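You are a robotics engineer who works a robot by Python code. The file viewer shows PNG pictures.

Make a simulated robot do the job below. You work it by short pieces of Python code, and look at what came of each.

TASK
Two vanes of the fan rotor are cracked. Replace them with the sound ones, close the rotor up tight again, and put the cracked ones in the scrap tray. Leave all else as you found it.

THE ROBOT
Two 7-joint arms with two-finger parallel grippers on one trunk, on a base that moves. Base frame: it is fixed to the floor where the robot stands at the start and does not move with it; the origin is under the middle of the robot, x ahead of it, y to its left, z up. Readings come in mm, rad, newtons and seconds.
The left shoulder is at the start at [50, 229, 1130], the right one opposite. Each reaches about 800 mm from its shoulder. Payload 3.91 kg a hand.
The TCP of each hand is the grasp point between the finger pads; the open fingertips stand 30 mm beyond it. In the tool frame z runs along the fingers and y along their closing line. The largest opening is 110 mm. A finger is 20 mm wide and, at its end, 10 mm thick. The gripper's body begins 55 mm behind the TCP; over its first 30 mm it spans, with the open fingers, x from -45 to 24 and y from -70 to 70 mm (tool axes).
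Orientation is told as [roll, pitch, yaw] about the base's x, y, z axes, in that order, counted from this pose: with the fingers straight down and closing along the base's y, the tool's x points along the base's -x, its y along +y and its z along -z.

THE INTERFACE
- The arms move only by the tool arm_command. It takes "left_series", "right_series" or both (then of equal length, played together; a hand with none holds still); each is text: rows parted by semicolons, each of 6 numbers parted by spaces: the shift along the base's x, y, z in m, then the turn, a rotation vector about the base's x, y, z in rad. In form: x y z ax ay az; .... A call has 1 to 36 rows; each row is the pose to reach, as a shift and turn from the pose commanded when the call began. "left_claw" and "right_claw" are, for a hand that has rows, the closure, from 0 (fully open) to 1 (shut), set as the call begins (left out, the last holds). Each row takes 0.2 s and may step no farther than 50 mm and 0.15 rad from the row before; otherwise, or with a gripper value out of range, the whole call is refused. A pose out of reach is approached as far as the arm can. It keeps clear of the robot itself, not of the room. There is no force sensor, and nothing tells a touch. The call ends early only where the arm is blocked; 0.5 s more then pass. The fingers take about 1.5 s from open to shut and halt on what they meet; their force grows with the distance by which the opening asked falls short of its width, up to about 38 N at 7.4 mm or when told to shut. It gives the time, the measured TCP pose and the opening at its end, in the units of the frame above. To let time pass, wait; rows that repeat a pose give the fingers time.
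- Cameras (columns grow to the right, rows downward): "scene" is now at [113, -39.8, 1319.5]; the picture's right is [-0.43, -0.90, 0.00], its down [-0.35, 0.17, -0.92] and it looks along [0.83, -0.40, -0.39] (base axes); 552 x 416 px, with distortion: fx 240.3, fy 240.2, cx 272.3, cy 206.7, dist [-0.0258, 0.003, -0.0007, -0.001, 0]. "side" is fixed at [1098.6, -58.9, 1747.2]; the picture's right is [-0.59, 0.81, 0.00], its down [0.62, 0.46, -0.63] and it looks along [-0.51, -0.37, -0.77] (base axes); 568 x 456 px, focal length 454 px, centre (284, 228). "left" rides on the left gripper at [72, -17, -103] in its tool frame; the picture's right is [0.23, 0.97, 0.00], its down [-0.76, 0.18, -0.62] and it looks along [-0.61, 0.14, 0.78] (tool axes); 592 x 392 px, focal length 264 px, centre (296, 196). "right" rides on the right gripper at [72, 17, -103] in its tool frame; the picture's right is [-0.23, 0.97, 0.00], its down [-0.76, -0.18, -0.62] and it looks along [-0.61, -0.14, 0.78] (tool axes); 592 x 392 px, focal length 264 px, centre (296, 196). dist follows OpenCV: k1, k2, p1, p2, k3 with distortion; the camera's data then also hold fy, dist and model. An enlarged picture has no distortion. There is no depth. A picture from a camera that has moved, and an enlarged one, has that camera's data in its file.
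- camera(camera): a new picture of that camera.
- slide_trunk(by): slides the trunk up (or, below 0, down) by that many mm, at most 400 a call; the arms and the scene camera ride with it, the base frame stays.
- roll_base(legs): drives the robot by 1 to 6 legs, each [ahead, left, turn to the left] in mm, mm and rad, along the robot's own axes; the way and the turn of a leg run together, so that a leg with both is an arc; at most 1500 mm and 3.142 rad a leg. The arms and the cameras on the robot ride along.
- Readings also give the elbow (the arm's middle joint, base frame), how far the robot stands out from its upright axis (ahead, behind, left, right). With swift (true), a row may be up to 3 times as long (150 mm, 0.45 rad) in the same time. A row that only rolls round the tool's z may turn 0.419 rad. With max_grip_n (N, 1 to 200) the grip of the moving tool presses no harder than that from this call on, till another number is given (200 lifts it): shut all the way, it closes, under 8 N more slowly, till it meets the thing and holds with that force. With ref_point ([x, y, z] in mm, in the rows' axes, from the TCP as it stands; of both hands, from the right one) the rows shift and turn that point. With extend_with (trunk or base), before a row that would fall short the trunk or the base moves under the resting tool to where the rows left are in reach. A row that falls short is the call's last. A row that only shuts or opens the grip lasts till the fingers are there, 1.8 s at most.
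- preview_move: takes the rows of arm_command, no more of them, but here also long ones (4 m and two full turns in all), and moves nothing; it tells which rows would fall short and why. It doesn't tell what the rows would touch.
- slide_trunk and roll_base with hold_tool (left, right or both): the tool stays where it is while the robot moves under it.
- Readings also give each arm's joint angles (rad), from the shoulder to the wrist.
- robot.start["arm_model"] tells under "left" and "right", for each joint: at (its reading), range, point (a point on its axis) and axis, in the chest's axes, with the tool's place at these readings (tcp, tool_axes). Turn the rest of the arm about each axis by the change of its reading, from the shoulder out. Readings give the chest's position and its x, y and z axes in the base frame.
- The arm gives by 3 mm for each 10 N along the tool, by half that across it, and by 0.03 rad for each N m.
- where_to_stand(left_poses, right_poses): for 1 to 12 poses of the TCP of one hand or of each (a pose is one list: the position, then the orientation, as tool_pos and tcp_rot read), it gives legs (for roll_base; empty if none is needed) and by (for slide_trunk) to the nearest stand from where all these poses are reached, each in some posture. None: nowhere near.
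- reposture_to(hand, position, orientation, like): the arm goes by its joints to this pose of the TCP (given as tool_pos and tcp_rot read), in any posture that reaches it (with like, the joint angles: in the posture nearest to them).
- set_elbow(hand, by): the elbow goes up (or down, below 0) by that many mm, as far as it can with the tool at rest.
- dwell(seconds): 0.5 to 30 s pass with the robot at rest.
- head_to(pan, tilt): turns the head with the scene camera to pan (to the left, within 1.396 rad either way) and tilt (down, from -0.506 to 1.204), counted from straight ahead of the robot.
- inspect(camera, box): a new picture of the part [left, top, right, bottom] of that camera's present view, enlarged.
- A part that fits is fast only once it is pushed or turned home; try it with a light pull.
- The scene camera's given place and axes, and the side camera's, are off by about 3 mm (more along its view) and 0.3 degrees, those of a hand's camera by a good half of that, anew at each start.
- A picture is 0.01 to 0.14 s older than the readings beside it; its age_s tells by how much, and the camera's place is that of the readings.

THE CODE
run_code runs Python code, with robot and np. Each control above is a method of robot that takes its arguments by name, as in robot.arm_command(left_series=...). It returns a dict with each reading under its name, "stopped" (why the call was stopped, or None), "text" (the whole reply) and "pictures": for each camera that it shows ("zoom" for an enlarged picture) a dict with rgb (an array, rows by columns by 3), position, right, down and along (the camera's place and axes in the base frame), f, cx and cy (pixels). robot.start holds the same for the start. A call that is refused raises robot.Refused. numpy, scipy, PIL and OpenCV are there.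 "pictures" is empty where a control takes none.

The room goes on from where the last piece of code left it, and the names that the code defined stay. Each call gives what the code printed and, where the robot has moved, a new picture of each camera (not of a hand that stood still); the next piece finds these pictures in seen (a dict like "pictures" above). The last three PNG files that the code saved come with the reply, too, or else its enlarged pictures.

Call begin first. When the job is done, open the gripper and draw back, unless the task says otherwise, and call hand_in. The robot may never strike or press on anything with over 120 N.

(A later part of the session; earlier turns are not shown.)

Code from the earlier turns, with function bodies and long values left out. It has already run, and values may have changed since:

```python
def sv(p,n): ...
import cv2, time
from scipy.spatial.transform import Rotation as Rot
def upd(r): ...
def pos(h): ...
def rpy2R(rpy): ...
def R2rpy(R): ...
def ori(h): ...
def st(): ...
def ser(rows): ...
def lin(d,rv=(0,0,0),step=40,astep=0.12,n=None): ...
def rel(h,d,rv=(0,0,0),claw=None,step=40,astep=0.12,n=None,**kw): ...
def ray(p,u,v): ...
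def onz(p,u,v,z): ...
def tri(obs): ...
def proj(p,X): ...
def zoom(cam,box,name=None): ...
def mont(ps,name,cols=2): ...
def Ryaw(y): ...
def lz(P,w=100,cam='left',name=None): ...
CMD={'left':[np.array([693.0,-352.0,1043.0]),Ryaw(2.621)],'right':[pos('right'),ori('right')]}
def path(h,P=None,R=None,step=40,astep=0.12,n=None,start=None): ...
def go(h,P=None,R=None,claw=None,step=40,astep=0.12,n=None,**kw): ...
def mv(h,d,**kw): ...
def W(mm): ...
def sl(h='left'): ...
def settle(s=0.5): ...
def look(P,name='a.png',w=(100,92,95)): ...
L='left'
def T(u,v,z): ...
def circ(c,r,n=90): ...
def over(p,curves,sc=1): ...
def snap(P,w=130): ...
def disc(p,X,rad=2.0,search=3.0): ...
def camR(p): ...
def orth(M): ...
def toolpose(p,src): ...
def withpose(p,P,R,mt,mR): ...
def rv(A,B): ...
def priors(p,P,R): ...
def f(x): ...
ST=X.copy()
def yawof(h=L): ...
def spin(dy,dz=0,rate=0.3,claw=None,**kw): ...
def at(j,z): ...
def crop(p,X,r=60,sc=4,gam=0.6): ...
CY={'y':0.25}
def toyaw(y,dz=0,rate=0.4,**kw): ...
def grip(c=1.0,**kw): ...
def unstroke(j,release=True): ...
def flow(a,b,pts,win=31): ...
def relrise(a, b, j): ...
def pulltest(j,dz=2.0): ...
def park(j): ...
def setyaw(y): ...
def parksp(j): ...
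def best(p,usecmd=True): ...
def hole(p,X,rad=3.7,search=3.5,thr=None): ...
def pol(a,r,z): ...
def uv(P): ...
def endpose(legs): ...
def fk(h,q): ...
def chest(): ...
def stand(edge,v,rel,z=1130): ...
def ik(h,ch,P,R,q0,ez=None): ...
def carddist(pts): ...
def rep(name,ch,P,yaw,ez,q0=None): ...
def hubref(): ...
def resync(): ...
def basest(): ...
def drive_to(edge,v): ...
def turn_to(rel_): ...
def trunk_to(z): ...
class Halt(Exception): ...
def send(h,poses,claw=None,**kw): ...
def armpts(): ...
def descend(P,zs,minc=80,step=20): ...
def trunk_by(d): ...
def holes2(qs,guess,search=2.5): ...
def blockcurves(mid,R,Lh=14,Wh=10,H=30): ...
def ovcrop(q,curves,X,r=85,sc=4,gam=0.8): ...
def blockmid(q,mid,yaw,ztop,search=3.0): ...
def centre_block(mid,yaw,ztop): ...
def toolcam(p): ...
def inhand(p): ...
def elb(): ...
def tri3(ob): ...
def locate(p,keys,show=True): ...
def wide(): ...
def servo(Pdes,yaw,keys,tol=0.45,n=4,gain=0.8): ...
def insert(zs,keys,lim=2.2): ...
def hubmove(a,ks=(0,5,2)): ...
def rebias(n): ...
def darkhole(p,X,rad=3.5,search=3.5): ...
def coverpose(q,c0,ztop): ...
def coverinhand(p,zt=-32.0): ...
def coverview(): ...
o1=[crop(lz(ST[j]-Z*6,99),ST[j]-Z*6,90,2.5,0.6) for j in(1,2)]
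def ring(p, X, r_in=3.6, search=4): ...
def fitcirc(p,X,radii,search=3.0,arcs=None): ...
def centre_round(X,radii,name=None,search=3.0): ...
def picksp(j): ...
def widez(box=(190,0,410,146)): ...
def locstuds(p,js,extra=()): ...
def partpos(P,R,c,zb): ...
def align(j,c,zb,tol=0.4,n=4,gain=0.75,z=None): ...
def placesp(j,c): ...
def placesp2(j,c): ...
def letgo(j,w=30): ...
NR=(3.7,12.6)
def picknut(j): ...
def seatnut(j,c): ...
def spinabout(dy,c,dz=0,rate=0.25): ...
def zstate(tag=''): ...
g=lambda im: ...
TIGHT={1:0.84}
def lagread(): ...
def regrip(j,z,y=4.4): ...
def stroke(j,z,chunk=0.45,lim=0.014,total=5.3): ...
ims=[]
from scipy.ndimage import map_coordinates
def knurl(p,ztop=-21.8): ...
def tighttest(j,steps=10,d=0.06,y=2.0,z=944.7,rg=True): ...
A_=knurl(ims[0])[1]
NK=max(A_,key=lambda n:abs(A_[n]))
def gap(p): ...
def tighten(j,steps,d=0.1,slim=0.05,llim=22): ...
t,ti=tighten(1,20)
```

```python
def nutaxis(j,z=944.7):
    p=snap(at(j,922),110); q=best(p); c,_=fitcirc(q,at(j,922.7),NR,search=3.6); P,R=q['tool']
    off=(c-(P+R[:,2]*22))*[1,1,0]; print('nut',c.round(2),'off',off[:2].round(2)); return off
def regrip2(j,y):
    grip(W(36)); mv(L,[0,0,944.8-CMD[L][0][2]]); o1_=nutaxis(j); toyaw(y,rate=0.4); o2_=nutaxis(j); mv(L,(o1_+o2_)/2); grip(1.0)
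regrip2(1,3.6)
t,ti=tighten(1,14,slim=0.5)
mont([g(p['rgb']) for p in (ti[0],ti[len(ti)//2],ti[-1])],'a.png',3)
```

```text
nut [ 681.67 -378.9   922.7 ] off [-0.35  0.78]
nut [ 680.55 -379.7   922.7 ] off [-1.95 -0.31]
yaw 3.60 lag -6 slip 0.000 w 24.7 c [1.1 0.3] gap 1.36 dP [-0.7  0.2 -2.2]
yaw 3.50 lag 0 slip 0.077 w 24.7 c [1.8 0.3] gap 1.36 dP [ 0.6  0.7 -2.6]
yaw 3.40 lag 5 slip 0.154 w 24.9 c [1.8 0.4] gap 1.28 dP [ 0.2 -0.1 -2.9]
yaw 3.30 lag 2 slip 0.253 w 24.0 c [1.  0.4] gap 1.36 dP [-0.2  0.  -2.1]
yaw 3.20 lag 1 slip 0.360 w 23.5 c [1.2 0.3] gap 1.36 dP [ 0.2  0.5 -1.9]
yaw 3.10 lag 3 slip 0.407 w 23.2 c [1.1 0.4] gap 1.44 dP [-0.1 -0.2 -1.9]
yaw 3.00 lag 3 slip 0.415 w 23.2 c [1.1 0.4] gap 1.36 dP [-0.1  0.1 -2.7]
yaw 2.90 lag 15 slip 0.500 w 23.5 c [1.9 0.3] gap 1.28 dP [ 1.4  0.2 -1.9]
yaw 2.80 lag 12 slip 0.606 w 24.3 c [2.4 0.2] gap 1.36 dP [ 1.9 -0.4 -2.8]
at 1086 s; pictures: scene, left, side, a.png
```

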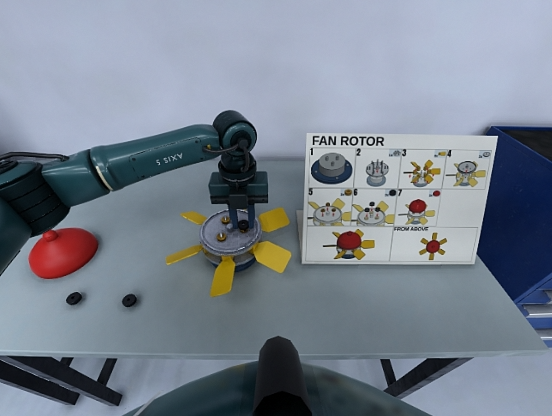

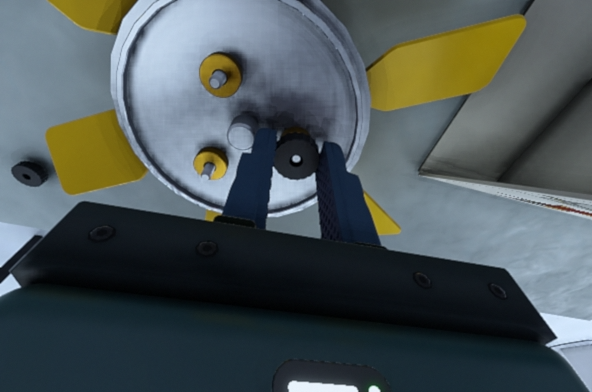

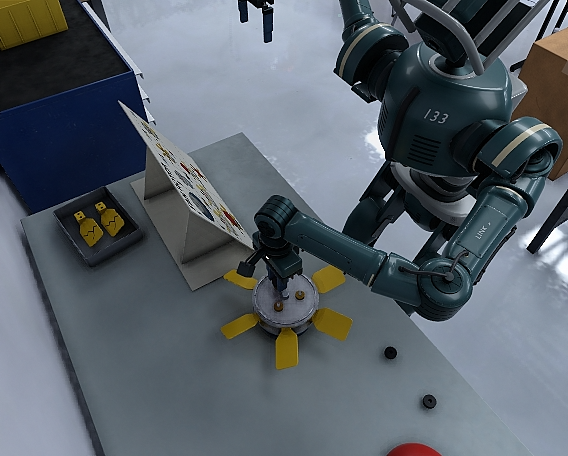

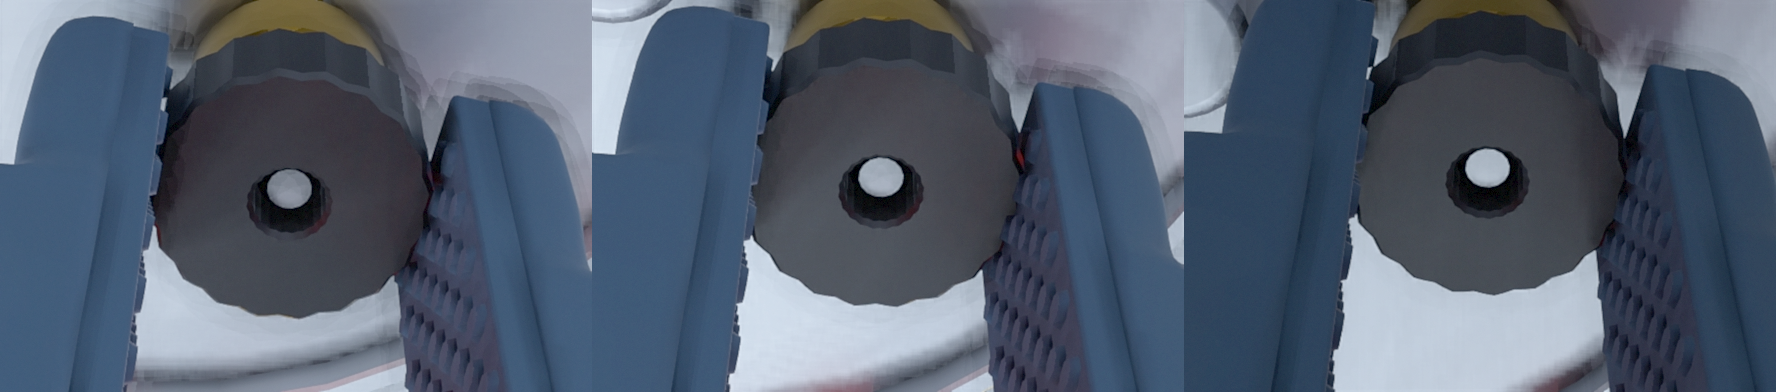

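```python
grip(W(36)); go(L,np.r_[CMD[L][0][:2],985],step=8)
ST0=ST.copy()
def survey(yaws=(3.4,1.8,0.25)):
    global ST
    go(L,T(0,0,990),claw=W(60)); D=[];ims=[]
    for y in yaws:
        toyaw(y,rate=0.3); p=snap(T(0,0,920),170); q=best(p); cs_=[fitcirc(q,ST[k],(2.0,),search=2.0) for k in range(3)]
        X=np.array([c for c,_ in cs_]); m=X.mean(0); a=X-m; b=ST0-ST0.mean(0)
        th=np.arctan2(np.sum(b[:,0]*a[:,1]-b[:,1]*a[:,0]),np.sum(b[:,:2]*a[:,:2])); D.append([m[0],m[1],th]); print(np.round(D[-1],3),np.linalg.norm(a,axis=1).round(2),[round(s_,1) for _,s_ in cs_])
        ims.append(over(q,[circ(c,2.0,20) for c in X]))
    d=np.median(D,0); d[:2]=np.mean(D,0)[:2]
    ST=(ST0-ST0.mean(0))@Rot.from_rotvec([0,0,d[2]]).as_matrix().T+[d[0],d[1],919.8]; print(ST.round(2)); return ims
ims=survey(); mont(ims,'a.png',3)
```

```text
[ 6.92352e+02 -3.50870e+02 -2.30000e-02] [30.85 31.06 31.22] [np.float64(3.6), np.float64(4.0), np.float64(4.0)]
[ 6.93178e+02 -3.50523e+02 -2.20000e-02] [31.25 31.26 31.21] [np.float64(4.0), np.float64(4.0), np.float64(4.0)]
[ 6.93232e+02 -3.50096e+02 -1.90000e-02] [31.42 31.14 31.48] [np.float64(4.0), np.float64(4.0), np.float64(3.9)]
[[ 723.73 -346.27  919.82]
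 [ 681.19 -379.29  919.76]
 [ 673.84 -325.93  919.82]]
at 1095 s; pictures: scene, left, side, a.png
```

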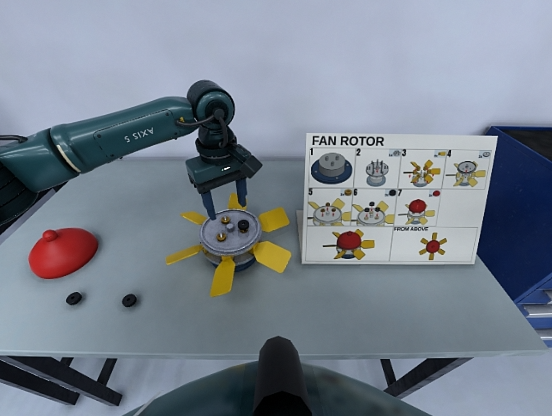

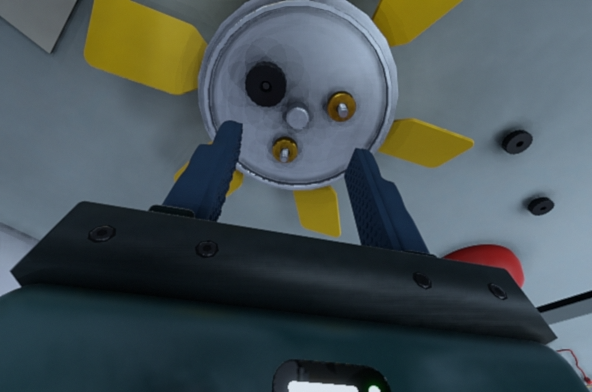

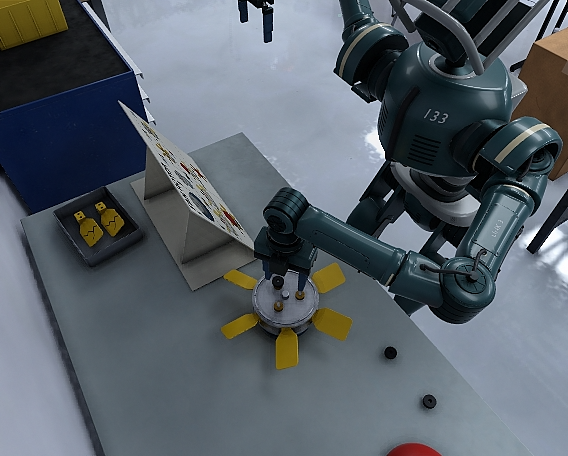

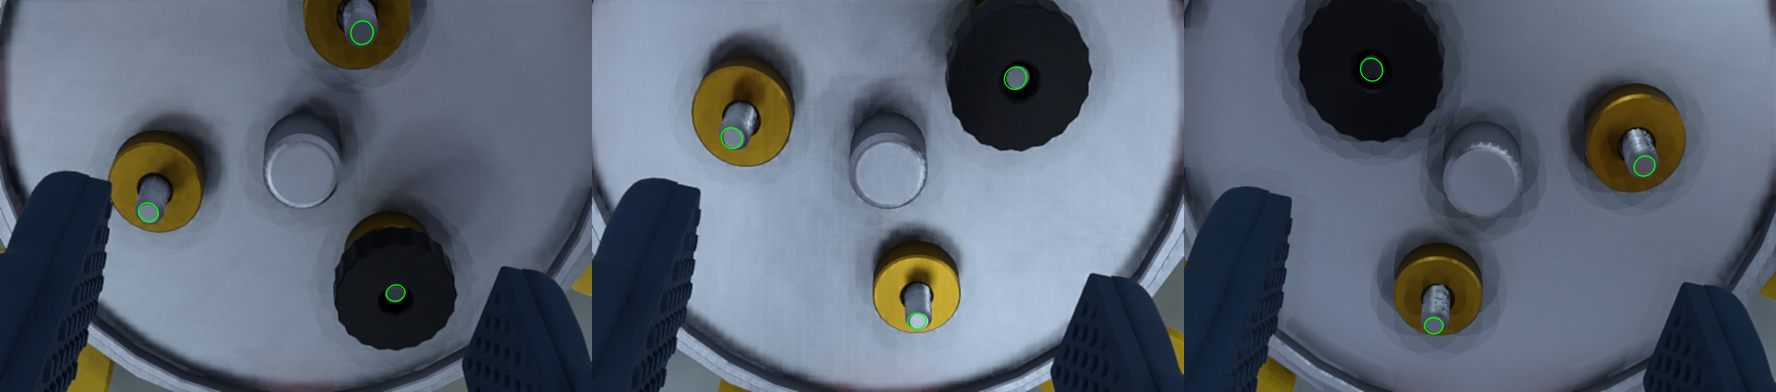

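```python
cin,ims=picknut(2)
j=2; go(L,at(j,990),step=35); toyaw(2.25,rate=0.3); go(L,at(j,960),step=8)
P,im=align(j,cin,-36,n=5)
zz=seatnut(j,cin)
mv(L,[0,0,-1.5],step=1); a=zstate('push')
mont(ims+[im,g(a['rgb'])],'a.png',2)
```

```text
centre [ 636.95 -112.87  834.2 ] score 6.9 tool [ 636.1 -113.4  873. ] off [0.71 0.67]
  centre [ 637.71 -112.83  834.2 ] score 6.9 tool [ 637.6 -113.   855.8] off [0.03 0.21]
left cmd [ 637.1 -112.9  856.3] err [ 1.3  0.3 -0.9] [-2. -3. -0.] yaw 0.25 w 24.7 [1.253, 1.262, -1.573, 2.138, -1.82, 1.363, -1.62] t 1101.7
  in hand [  0.12  -0.04 -21.59] 7.134102469277126
   stud 0 [-0.16 -0.4 ] 3.5   stud 1 [ 0.   -0.56] 4.0 tool [ 673.79 -324.87  959.53] -cmd [-0.05  1.06 -0.47]
     e [ 0.08 -1.22]
   stud 0 [-0.08 -0.48] 3.6   stud 1 [ 0.32 -0.56] 4.0 tool [ 673.53 -325.87  959.21] -cmd [-0.37  0.97 -0.79]
     e [ 0.35 -0.2 ]
   stud 0 [-0.4  -0.08] 3.4   stud 1 [ 0.24 -0.08] 4.0 tool [ 674.47 -326.33  959.02] -cmd [ 0.3   0.66 -0.98]
     e [-0.59  0.23]
   stud 0 [ 0.32 -0.64] 3.6   stud 1 [ 0.56 -0.88] 4.0 tool [ 673.52 -325.9   959.54] -cmd [-0.2   0.92 -0.46]
     e [ 0.35 -0.2 ]
   stud 0 [ 0.16 -0.72] 3.6   stud 1 [ 0.08 -0.96] 4.0 tool [ 674.78 -325.22  958.81] -cmd [ 0.79  1.75 -1.19]
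     e [-0.92 -0.87]
   stud 0 [-0.16 -0.4 ] 3.5   stud 1 [ 0.16 -0.24] 4.0 tool [ 674.23 -326.18  954.75] -cmd [ 0.24  0.79 -1.25]
956 z 953.8 e [-0.34  0.1 ]
   stud 0 [ 0.08 -0.08] 3.4   stud 1 [ 0.08 -0.16] 4.0 tool [ 674.15 -326.08  952.43] -cmd [ 0.16  0.9  -1.57]
954 z 951.3 e [-0.26 -0.05]
   stud 0 [ 0.24 -0.16] 3.2   stud 1 [ 0.08 -0.4 ] 4.0 tool [ 673.85 -326.19  950.84] -cmd [-0.14  0.78 -1.16]
952 z 950.0 e [0.02 0.08]
   stud 0 [ 0.24 -0.64] 3.3   stud 1 [ 0.16 -0.8 ] 4.0 tool [ 673.69 -325.98  949.32] -cmd [-0.3   0.99 -0.68]
950 z 948.8 e [ 0.25 -0.18]
   stud 0 [ 0.48 -0.48] 3.6   stud 1 [ 0.64 -0.56] 4.0 tool [ 673.39 -325.69  947.81] -cmd [-0.6   1.28 -0.69]
948.5 z 947.3 e [ 0.6  -0.35]
   stud 0 [ 0.48 -0.56] 3.6   stud 1 [ 0.88 -0.56] 4.0 tool [ 673.27 -325.68  947.15] -cmd [-0.72  1.29  0.15]
947 z 947.3 e [ 0.71 -0.37]
push z 947.3 cmd 945.5 yaw err -0.005 w 24.7 xy err [-0.1  1.3]
at 1123 s; pictures: scene, left, side, a.png
```

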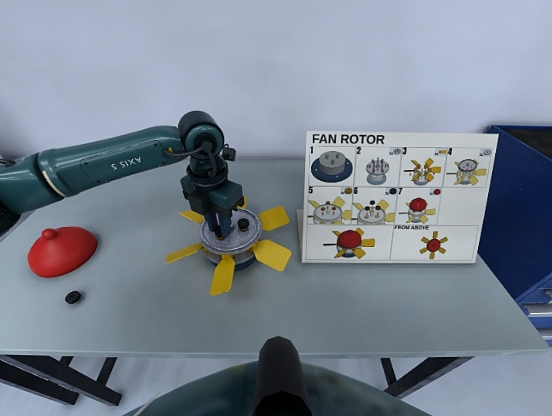

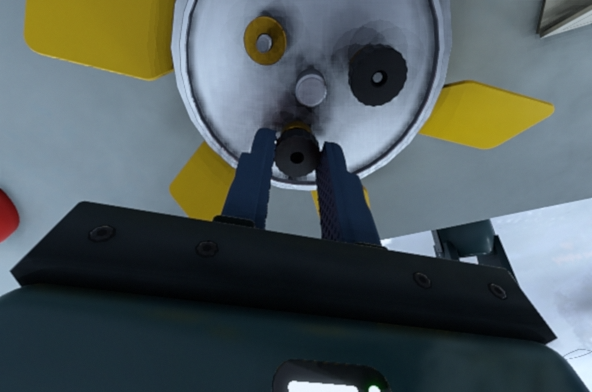

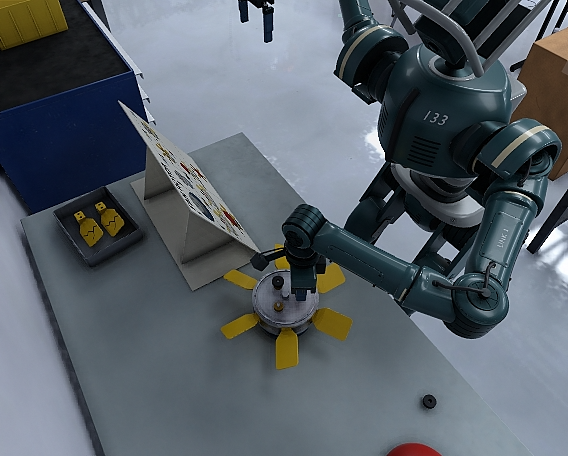

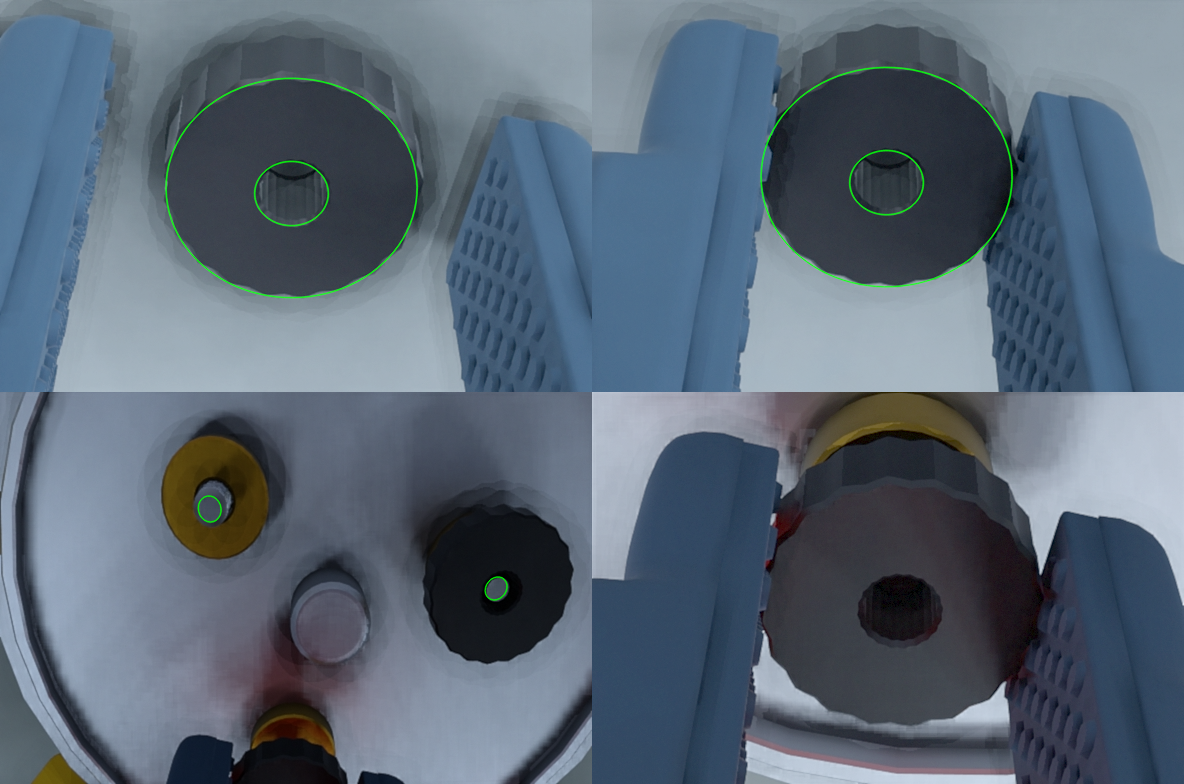

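```python
def rundown(j,cin):
    dy=CY['y']+0.9
    spinabout(-dy,cin,-dy/6.283,rate=0.15); TIGHT[j]=dy/6.283; ims=[zstate('start')]
    mv(L,[0,0,2])
    while TIGHT[j]<3.15:
        zc=948.6-TIGHT[j]
        regrip(j,max(zc,945.8)); mv(L,[0,0,-0.8]); spinabout(-5.3,(0,0),-0.84,rate=0.25); TIGHT[j]+=5.3/6.283; p=zstate('%.2f'%TIGHT[j]); ims.append(p); print('  gap %.2f'%gap(p))
    return ims
BIAS=np.array([0.0,-0.4,0])
ims=rundown(2,cin)
mont([g(p['rgb']) for p in ims],'a.png',3)
```

```text
start z 947.1 cmd 945.0 yaw err -0.002 w 24.7 xy err [0.3 0.4]
1.34 z 944.4 cmd 946.5 yaw err 0.000 w 24.0 xy err [0.1 0.4]
  gap 1.84
2.19 z 943.4 cmd 945.6 yaw err -0.004 w 22.8 xy err [0.2 0.2]
  gap 1.20
3.03 z 943.4 cmd 944.8 yaw err -0.005 w 24.2 xy err [-0.8  2. ]
  gap 1.84
3.88 z 942.7 cmd 944.2 yaw err -0.008 w 24.6 xy err [ 1.2 -0.7]
  gap 1.60
at 1171 s; pictures: scene, left, side, a.png
```

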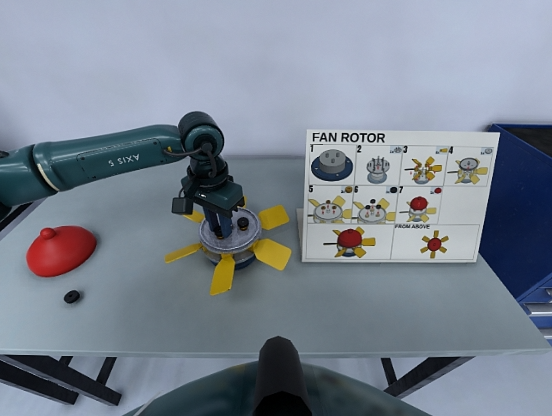

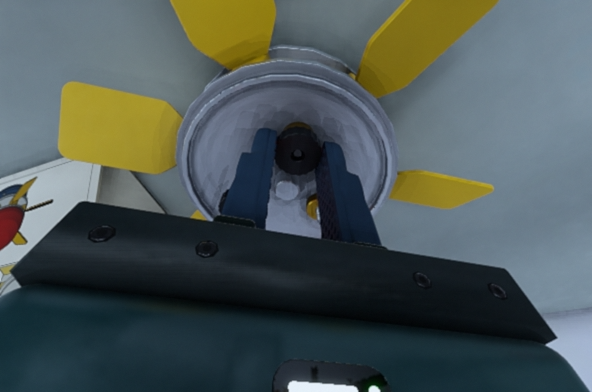

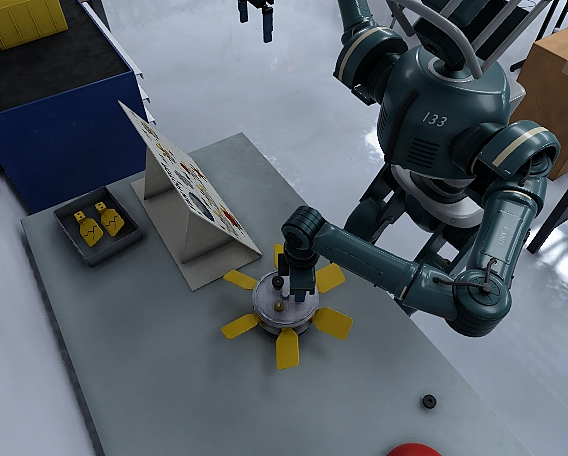

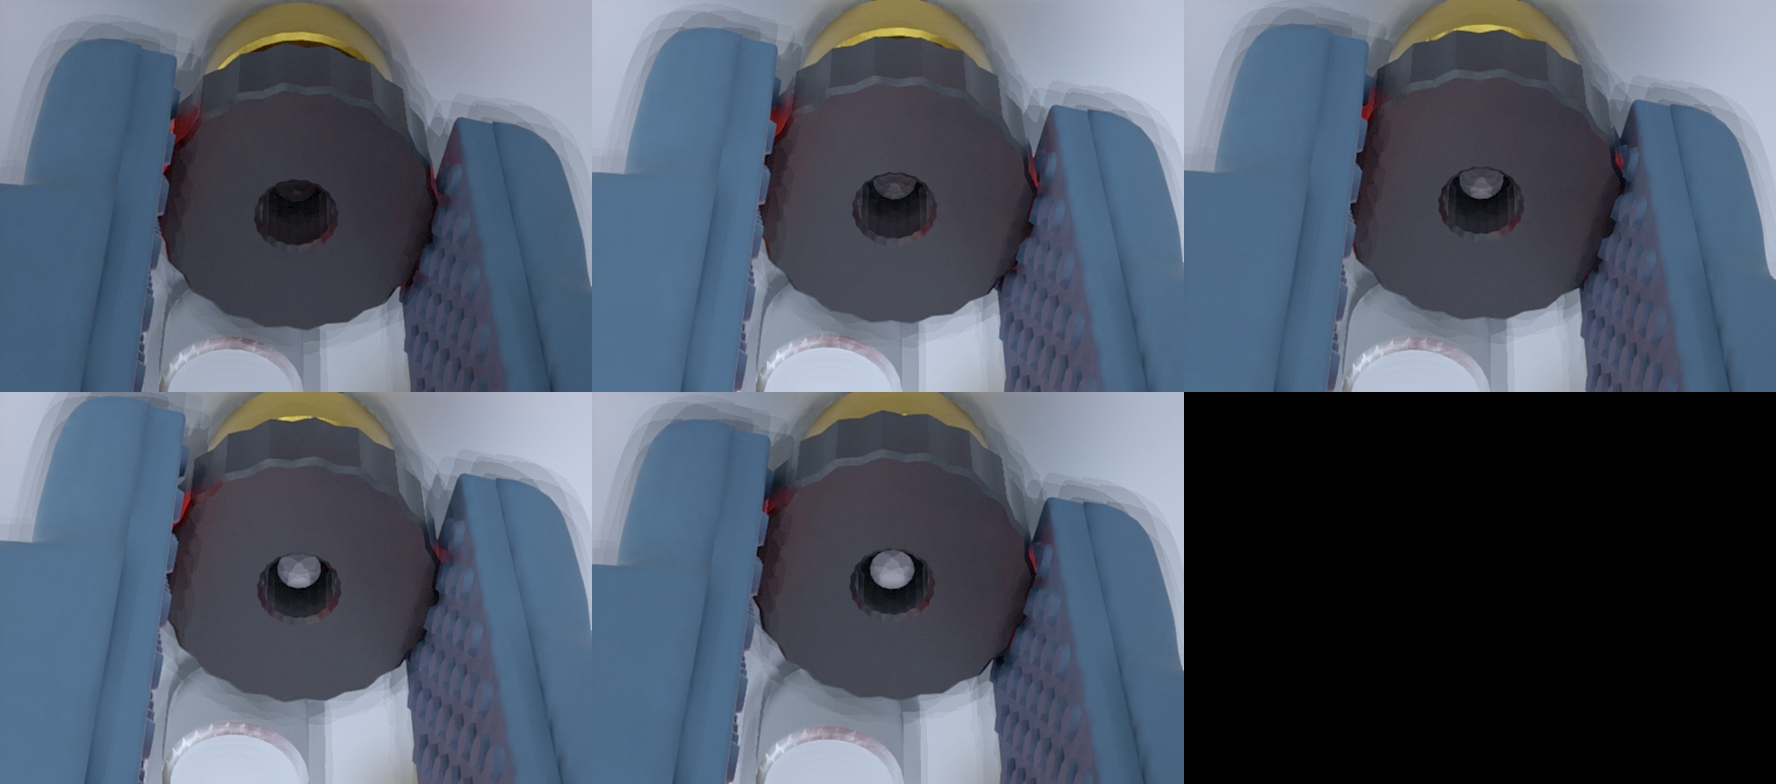

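```python
def regrip2(j,y,z=946.2):
    grip(W(36)); mv(L,[0,0,z-CMD[L][0][2]]); toyaw(y-1.0,rate=0.4); o1_=nutaxis(j); toyaw(y,rate=0.4); o2_=nutaxis(j); mv(L,(o1_+o2_)/2); grip(1.0)
regrip2(2,4.4)
t,ti=tighten(2,40,d=0.12,slim=0.55,llim=25)
mont([g(p['rgb']) for p in (ti[0],ti[len(ti)//2],ti[-1])],'a.png',3)
```

```text
nut [ 672.72 -326.81  922.7 ] off [-1.51 -0.24]
nut [ 673.76 -326.89  922.7 ] off [-0.02  0.24]
yaw 4.40 lag -4 slip 0.000 w 23.4 c [-0.2  0.1] gap 1.60 dP [ 0.6 -1.4 -2.4]
yaw 4.28 lag 1 slip -0.000 w 23.4 c [-0.2  0.2] gap 1.52 dP [ 0.1 -0.4 -1.9]
yaw 4.16 lag -3 slip 0.009 w 23.1 c [-0.1  0.2] gap 1.76 dP [ 0.5 -0.5 -2.2]
yaw 4.04 lag -2 slip 0.012 w 23.1 c [-0.1  0.2] gap 1.60 dP [ 0.3 -0.7 -2.1]
yaw 3.92 lag 2 slip 0.003 w 23.1 c [-0.   0.4] gap 1.60 dP [-0.2  0.  -1.8]
yaw 3.80 lag 2 slip 0.003 w 23.1 c [-0.1  0.4] gap 1.52 dP [ 0.3 -0.1 -2.8]
yaw 3.68 lag 0 slip 0.014 w 23.1 c [-0.1  0.2] gap 1.52 dP [ 0.5 -0.7 -1.9]
yaw 3.56 lag 1 slip 0.015 w 23.1 c [-0.1  0.2] gap 1.44 dP [ 0.4 -1.2 -2.3]
yaw 3.44 lag -3 slip 0.011 w 23.1 c [-0.1  0.3] gap 1.44 dP [ 0.1 -0.7 -2.9]
yaw 3.32 lag 1 slip 0.020 w 23.0 c [-0.1  0.2] gap 1.44 dP [ 0.8 -0.1 -2.2]
yaw 3.20 lag -5 slip 0.023 w 23.0 c [-0.1  0.2] gap 1.36 dP [ 1.6  0.  -2.2]
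yaw 3.08 lag 0 slip 0.027 w 23.0 c [-0.2  0.2] gap 1.28 dP [ 0.6  0.4 -2.4]
yaw 2.96 lag -3 slip 0.027 w 23.0 c [-0.2  0.2] gap 1.28 dP [ 0.7  0.  -2.1]
yaw 2.84 lag 2 slip 0.032 w 23.0 c [-0.1  0.2] gap 1.36 dP [ 1.4  0.3 -2. ]
yaw 2.72 lag -3 slip 0.045 w 23.0 c [-0.   0.1] gap 1.44 dP [ 1.1  0.2 -2.2]
yaw 2.60 lag 2 slip 0.040 w 23.0 c [-0.1  0.2] gap 1.28 dP [ 1.6  0.2 -2.3]
yaw 2.48 lag -1 slip 0.042 w 23.0 c [-0.1  0.2] gap 1.36 dP [ 1.2 -0.2 -2.1]
yaw 2.36 lag -3 slip 0.041 w 23.0 c [-0.1  0.2] gap 1.36 dP [ 1.   0.7 -2.5]
yaw 2.24 lag -1 slip 0.036 w 23.0 c [-0.1  0.2] gap 1.36 dP [-0.1  1.3 -2.9]
yaw 2.12 lag -2 slip 0.051 w 23.0 c [-0.   0.1] gap 1.44 dP [ 0.6  1.6 -2.1]
yaw 2.00 lag -1 slip 0.041 w 23.0 c [-0.1  0.2] gap 1.36 dP [ 1.   1.5 -3.4]
yaw 1.88 lag -3 slip 0.047 w 23.0 c [-0.1  0.2] gap 1.36 dP [ 0.1  1.5 -2.8]
yaw 1.76 lag -1 slip 0.054 w 23.0 c [-0.   0.1] gap 1.44 dP [ 0.6  1.  -2.8]
yaw 1.64 lag -1 slip 0.055 w 23.0 c [-0.   0.1] gap 1.36 dP [ 0.5  1.  -2.3]
yaw 1.52 lag -1 slip 0.045 w 23.0 c [-0.   0.2] gap 1.44 dP [ 0.8  0.4 -3.2]
yaw 1.40 lag 2 slip 0.051 w 23.0 c [-0.1  0.2] gap 1.36 dP [ 1.2  0.8 -2.4]
yaw 1.28 lag 1 slip 0.046 w 23.0 c [-0.   0.2] gap 1.36 dP [ 0.5  0.6 -3.2]
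yaw 1.16 lag 3 slip 0.046 w 23.0 c [-0.1  0.2] gap 1.28 dP [ 0.3  0.7 -2.5]
yaw 1.04 lag 2 slip 0.052 w 23.0 c [-0.1  0.2] gap 1.28 dP [ 0.5  1.4 -3.5]
yaw 0.92 lag -2 slip 0.046 w 23.0 c [-0.2  0.3] gap 1.84 dP [ 0.4  0.7 -3.6]
yaw 0.80 lag 4 slip 0.054 w 23.0 c [-0.1  0.2] gap 1.28 dP [ 0.1  1.2 -3. ]
yaw 0.68 lag 6 slip 0.046 w 23.0 c [-0.1  0.4] gap 1.28 dP [ 0.4  0.7 -2.8]
yaw 0.56 lag 18 slip 0.094 w 23.4 c [0.4 0.2] gap 1.36 dP [ 1.   1.5 -1.9]
yaw 0.44 lag 10 slip 0.230 w 24.2 c [1.2 0.2] gap 1.36 dP [-0.2 -0.6 -2.3]
yaw 0.32 lag 8 slip 0.349 w 24.8 c [1.3 0.2] gap 1.36 dP [ 0.1 -0.3 -1.3]
yaw 0.20 lag 3 slip 0.481 w 24.5 c [0.8 0.1] gap 1.44 dP [ 0.  -0.5 -2.1]
yaw 0.08 lag -1 slip 0.599 w 24.5 c [0.6 0.2] gap 1.36 dP [-0.4  0.2 -2.4]
at 1215 s; pictures: scene, left, side, a.png
```

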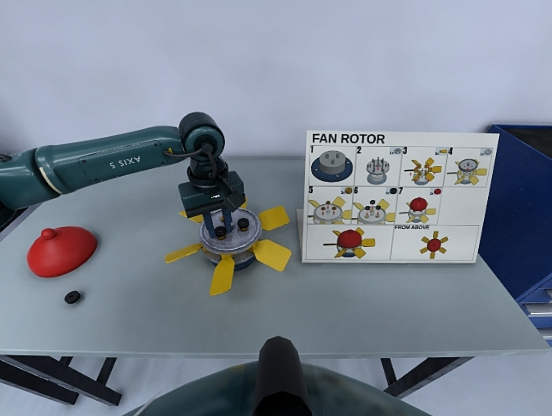

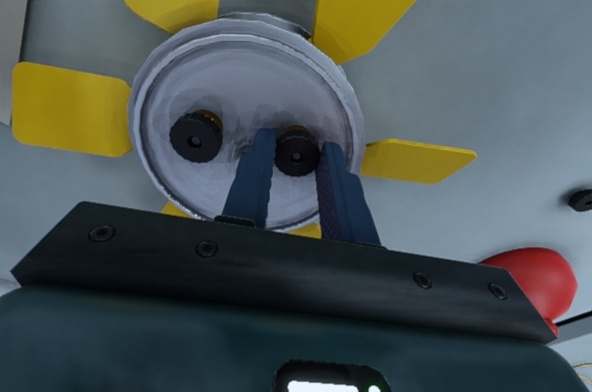

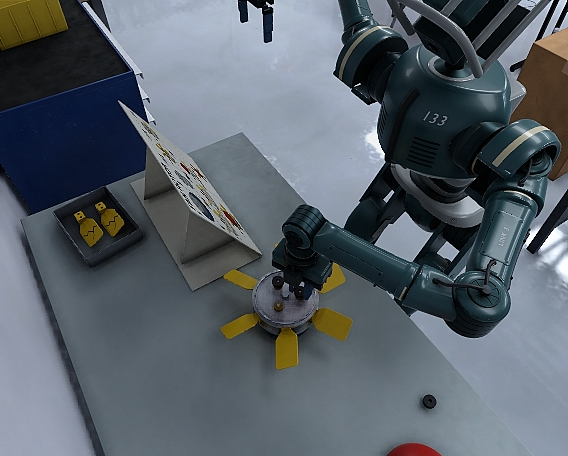

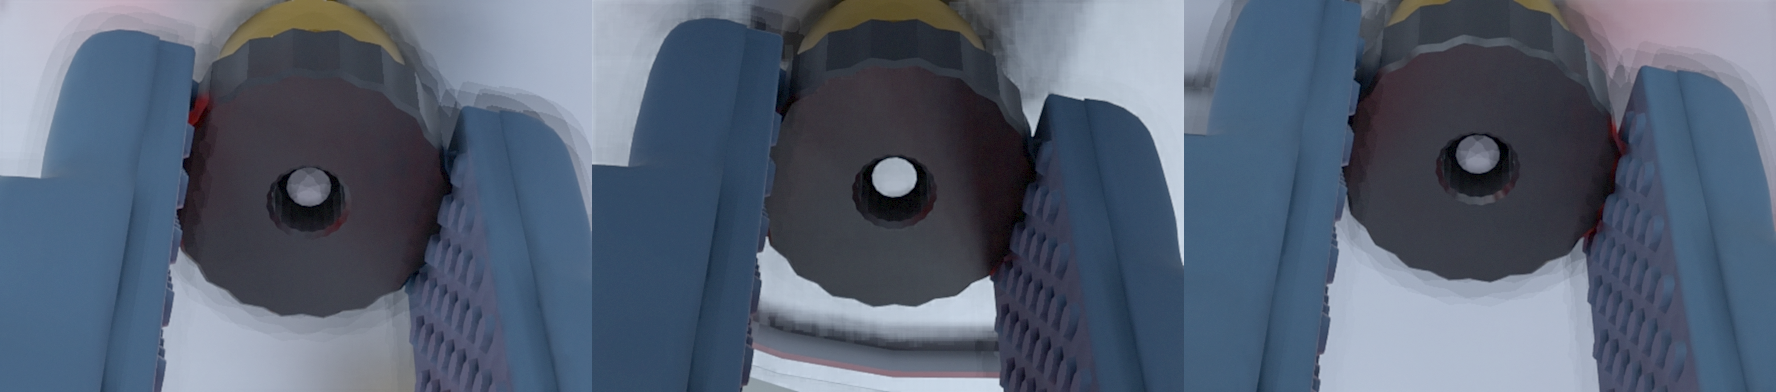

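```python
grip(W(36)); go(L,np.r_[CMD[L][0][:2],985],step=8)
CMD[L][0]=CMD[L][0]+[0,0,-1.0]
sims=survey((3.0,1.6,0.25))
cin,ims=picknut(0)
j=0; go(L,at(j,990),step=35); toyaw(0.14,rate=0.3); go(L,at(j,960),step=8)
P,im=align(j,cin,-36,n=5,tol=0.5,gain=0.6)
zz=seatnut(j,cin)
mv(L,[0,0,-1.5],step=1); a=zstate('push')
mont(ims+[im,g(a['rgb'])],'a.png',2)
```

```text
[ 6.93161e+02 -3.51083e+02 -2.20000e-02] [30.7  30.94 30.92] [np.float64(3.5), np.float64(4.0), np.float64(4.0)]
[ 6.93401e+02 -3.50630e+02 -2.10000e-02] [31.2  31.3  31.15] [np.float64(4.0), np.float64(4.0), np.float64(4.0)]
[ 6.93241e+02 -3.49536e+02 -2.30000e-02] [31.17 31.17 31.28] [np.float64(4.0), np.float64(4.0), np.float64(4.0)]
[[ 724.08 -346.2   919.82]
 [ 681.52 -379.21  919.76]
 [ 674.2  -325.84  919.82]]
  centre [682.84  -1.18 834.2 ] score 7.0 tool [681.5  -2.2 871.3] off [1.25 0.98]
  centre [683.84  -2.5  834.2 ] score 6.6 tool [682.1  -1.4 855.2] off [ 1.7  -1.12]
left cmd [682.9  -2.  856.3] err [ 0.2  1.2 -2.4] [-1. -1. -9.] yaw 0.241 w 25.0 [1.225, 1.497, -1.52, 1.96, -1.712, 1.306, -2.047] t 1233.5
  in hand [ -0.12   0.52 -21.07] 6.622445867497465
   stud 1 [-0.56 -1.04] 4.0   stud 2 [-0.56 -1.04] 4.0 tool [ 725.43 -343.71  959.72] -cmd [ 1.34  2.49 -0.28]
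     e [-1.32 -2.94]
   stud 1 [-0.32 -0.08] 4.0   stud 2 [-0.24 -0.32] 4.0 tool [ 723.87 -347.33  959.38] -cmd [ 0.58  0.64 -0.62]
     e [0.24 0.65]
   stud 1 [-0.24 -0.08] 4.0   stud 2 [-0.24 -0.08] 4.0 tool [ 723.89 -347.28  959.38] -cmd [ 0.46  0.3  -0.62]
     e [0.22 0.6 ]
   stud 1 [-0.56  0.  ] 4.0   stud 2 [-0.64  0.48] 4.0 tool [ 724.02 -346.82  959.3 ] -cmd [ 0.45  0.39 -0.7 ]
     e [0.11 0.15]
   stud 1 [-0.48 -0.08] 4.0   stud 2 [-0.56  0.24] 4.0 tool [ 724.13 -347.06  955.26] -cmd [ 0.56  0.15 -0.74]
956 z 954.7 e [-0.01  0.4 ]
   stud 1 [-0.64 -0.16] 4.0   stud 2 [-0.72  0.24] 4.0 tool [ 724.02 -347.02  953.63] -cmd [ 0.45  0.19 -0.37]
954 z 953.4 e [0.12 0.38]
   stud 1 [-0.4   0.32] 4.0   stud 2 [-0.4   0.56] 4.0 tool [ 723.86 -346.49  952.09] -cmd [0.29 0.73 0.09]
952 z 952.2 e [ 0.17 -0.18]
   stud 1 [-0.32 -0.48] 4.0   stud 2 [-0.32 -0.56] 4.0 tool [ 724.2  -346.62  949.69] -cmd [ 0.64  0.59 -0.31]
950 z 949.5 e [-0.13 -0.08]
   stud 1 [-0.32 -0.32] 4.0   stud 2 [-0.4   0.24] 4.0 tool [ 724.14 -346.57  948.03] -cmd [ 0.57  0.64 -0.47]
948.5 z 947.7 e [-0.09 -0.22]
   stud 1 [-0.72 -0.88] 4.0   stud 2 [-0.88 -0.72] 4.0 tool [ 724.53 -346.04  946.51] -cmd [ 0.96  1.18 -0.49]
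947 z 946.1 e [-0.48 -0.68]
push z 946.0 cmd 945.5 yaw err -0.005 w 25.0 xy err [0.4 0.7]
at 1253 s; pictures: scene, left, side, a.png
```

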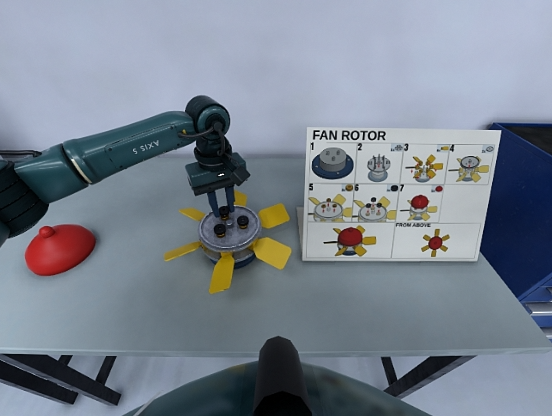

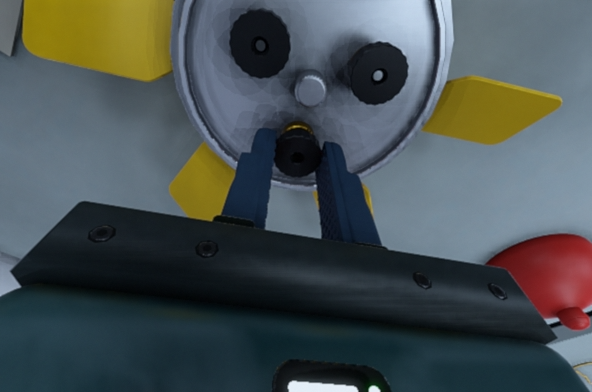

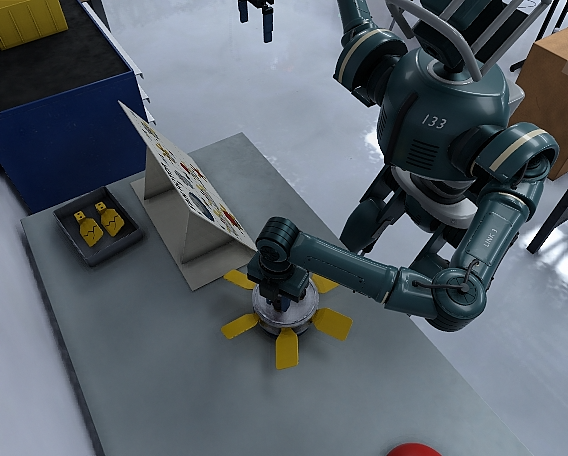

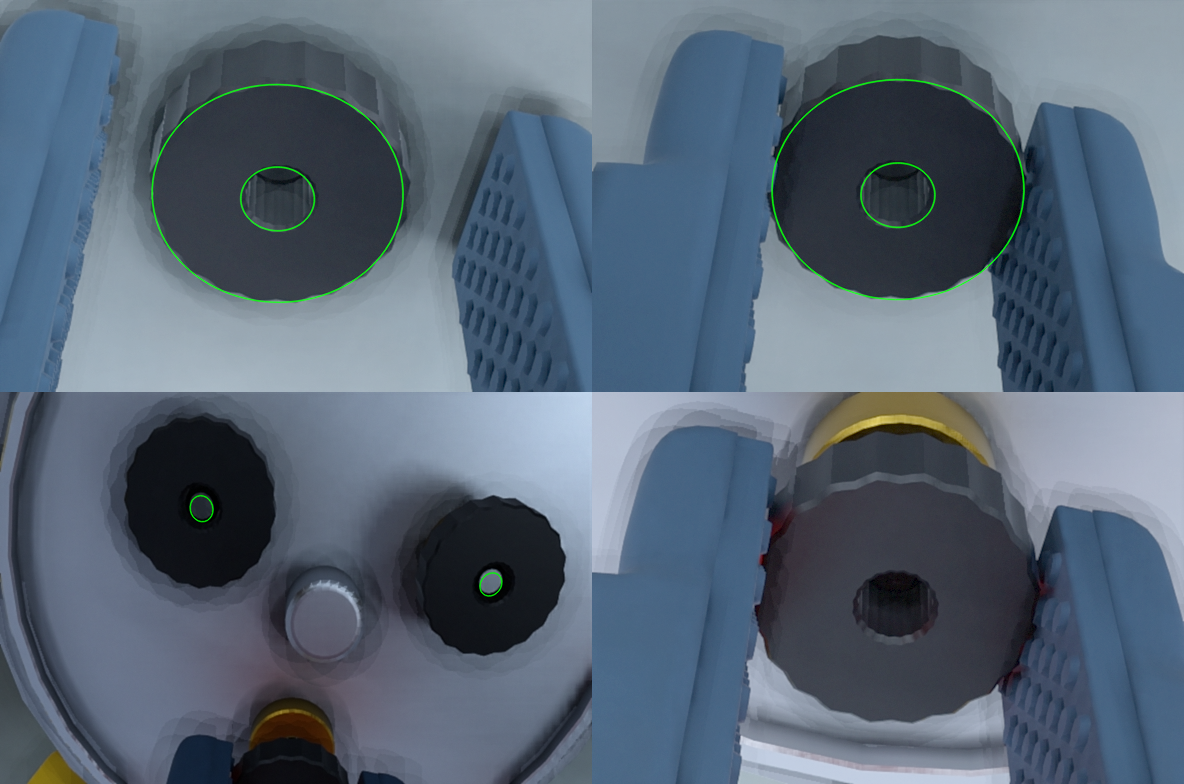

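```python
mv(L,[0,0,-1.3],step=1); zstate('push')
BIAS=np.array([-0.3,-0.5,0.3])
ims=rundown(0,cin)
mont([g(p['rgb']) for p in ims],'a.png',3)
```

```text
push z 946.0 cmd 944.2 yaw err -0.005 w 25.0 xy err [0.4 0.7]
start z 945.3 cmd 944.0 yaw err -0.005 w 25.0 xy err [0.9 0.9]
1.01 z 947.1 cmd 947.1 yaw err -0.008 w 24.0 xy err [ 0.9 -0.1]
  gap 1.92
1.85 z 945.8 cmd 946.3 yaw err -0.002 w 23.0 xy err [1.  0.6]
  gap 1.52
2.70 z 945.4 cmd 945.4 yaw err -0.009 w 24.5 xy err [-0.5  0.5]
  gap 1.84
3.54 z 944.0 cmd 944.6 yaw err -0.005 w 25.1 xy err [-0.4  0.8]
  gap 1.60
at 1300 s; pictures: scene, left, side, a.png
```

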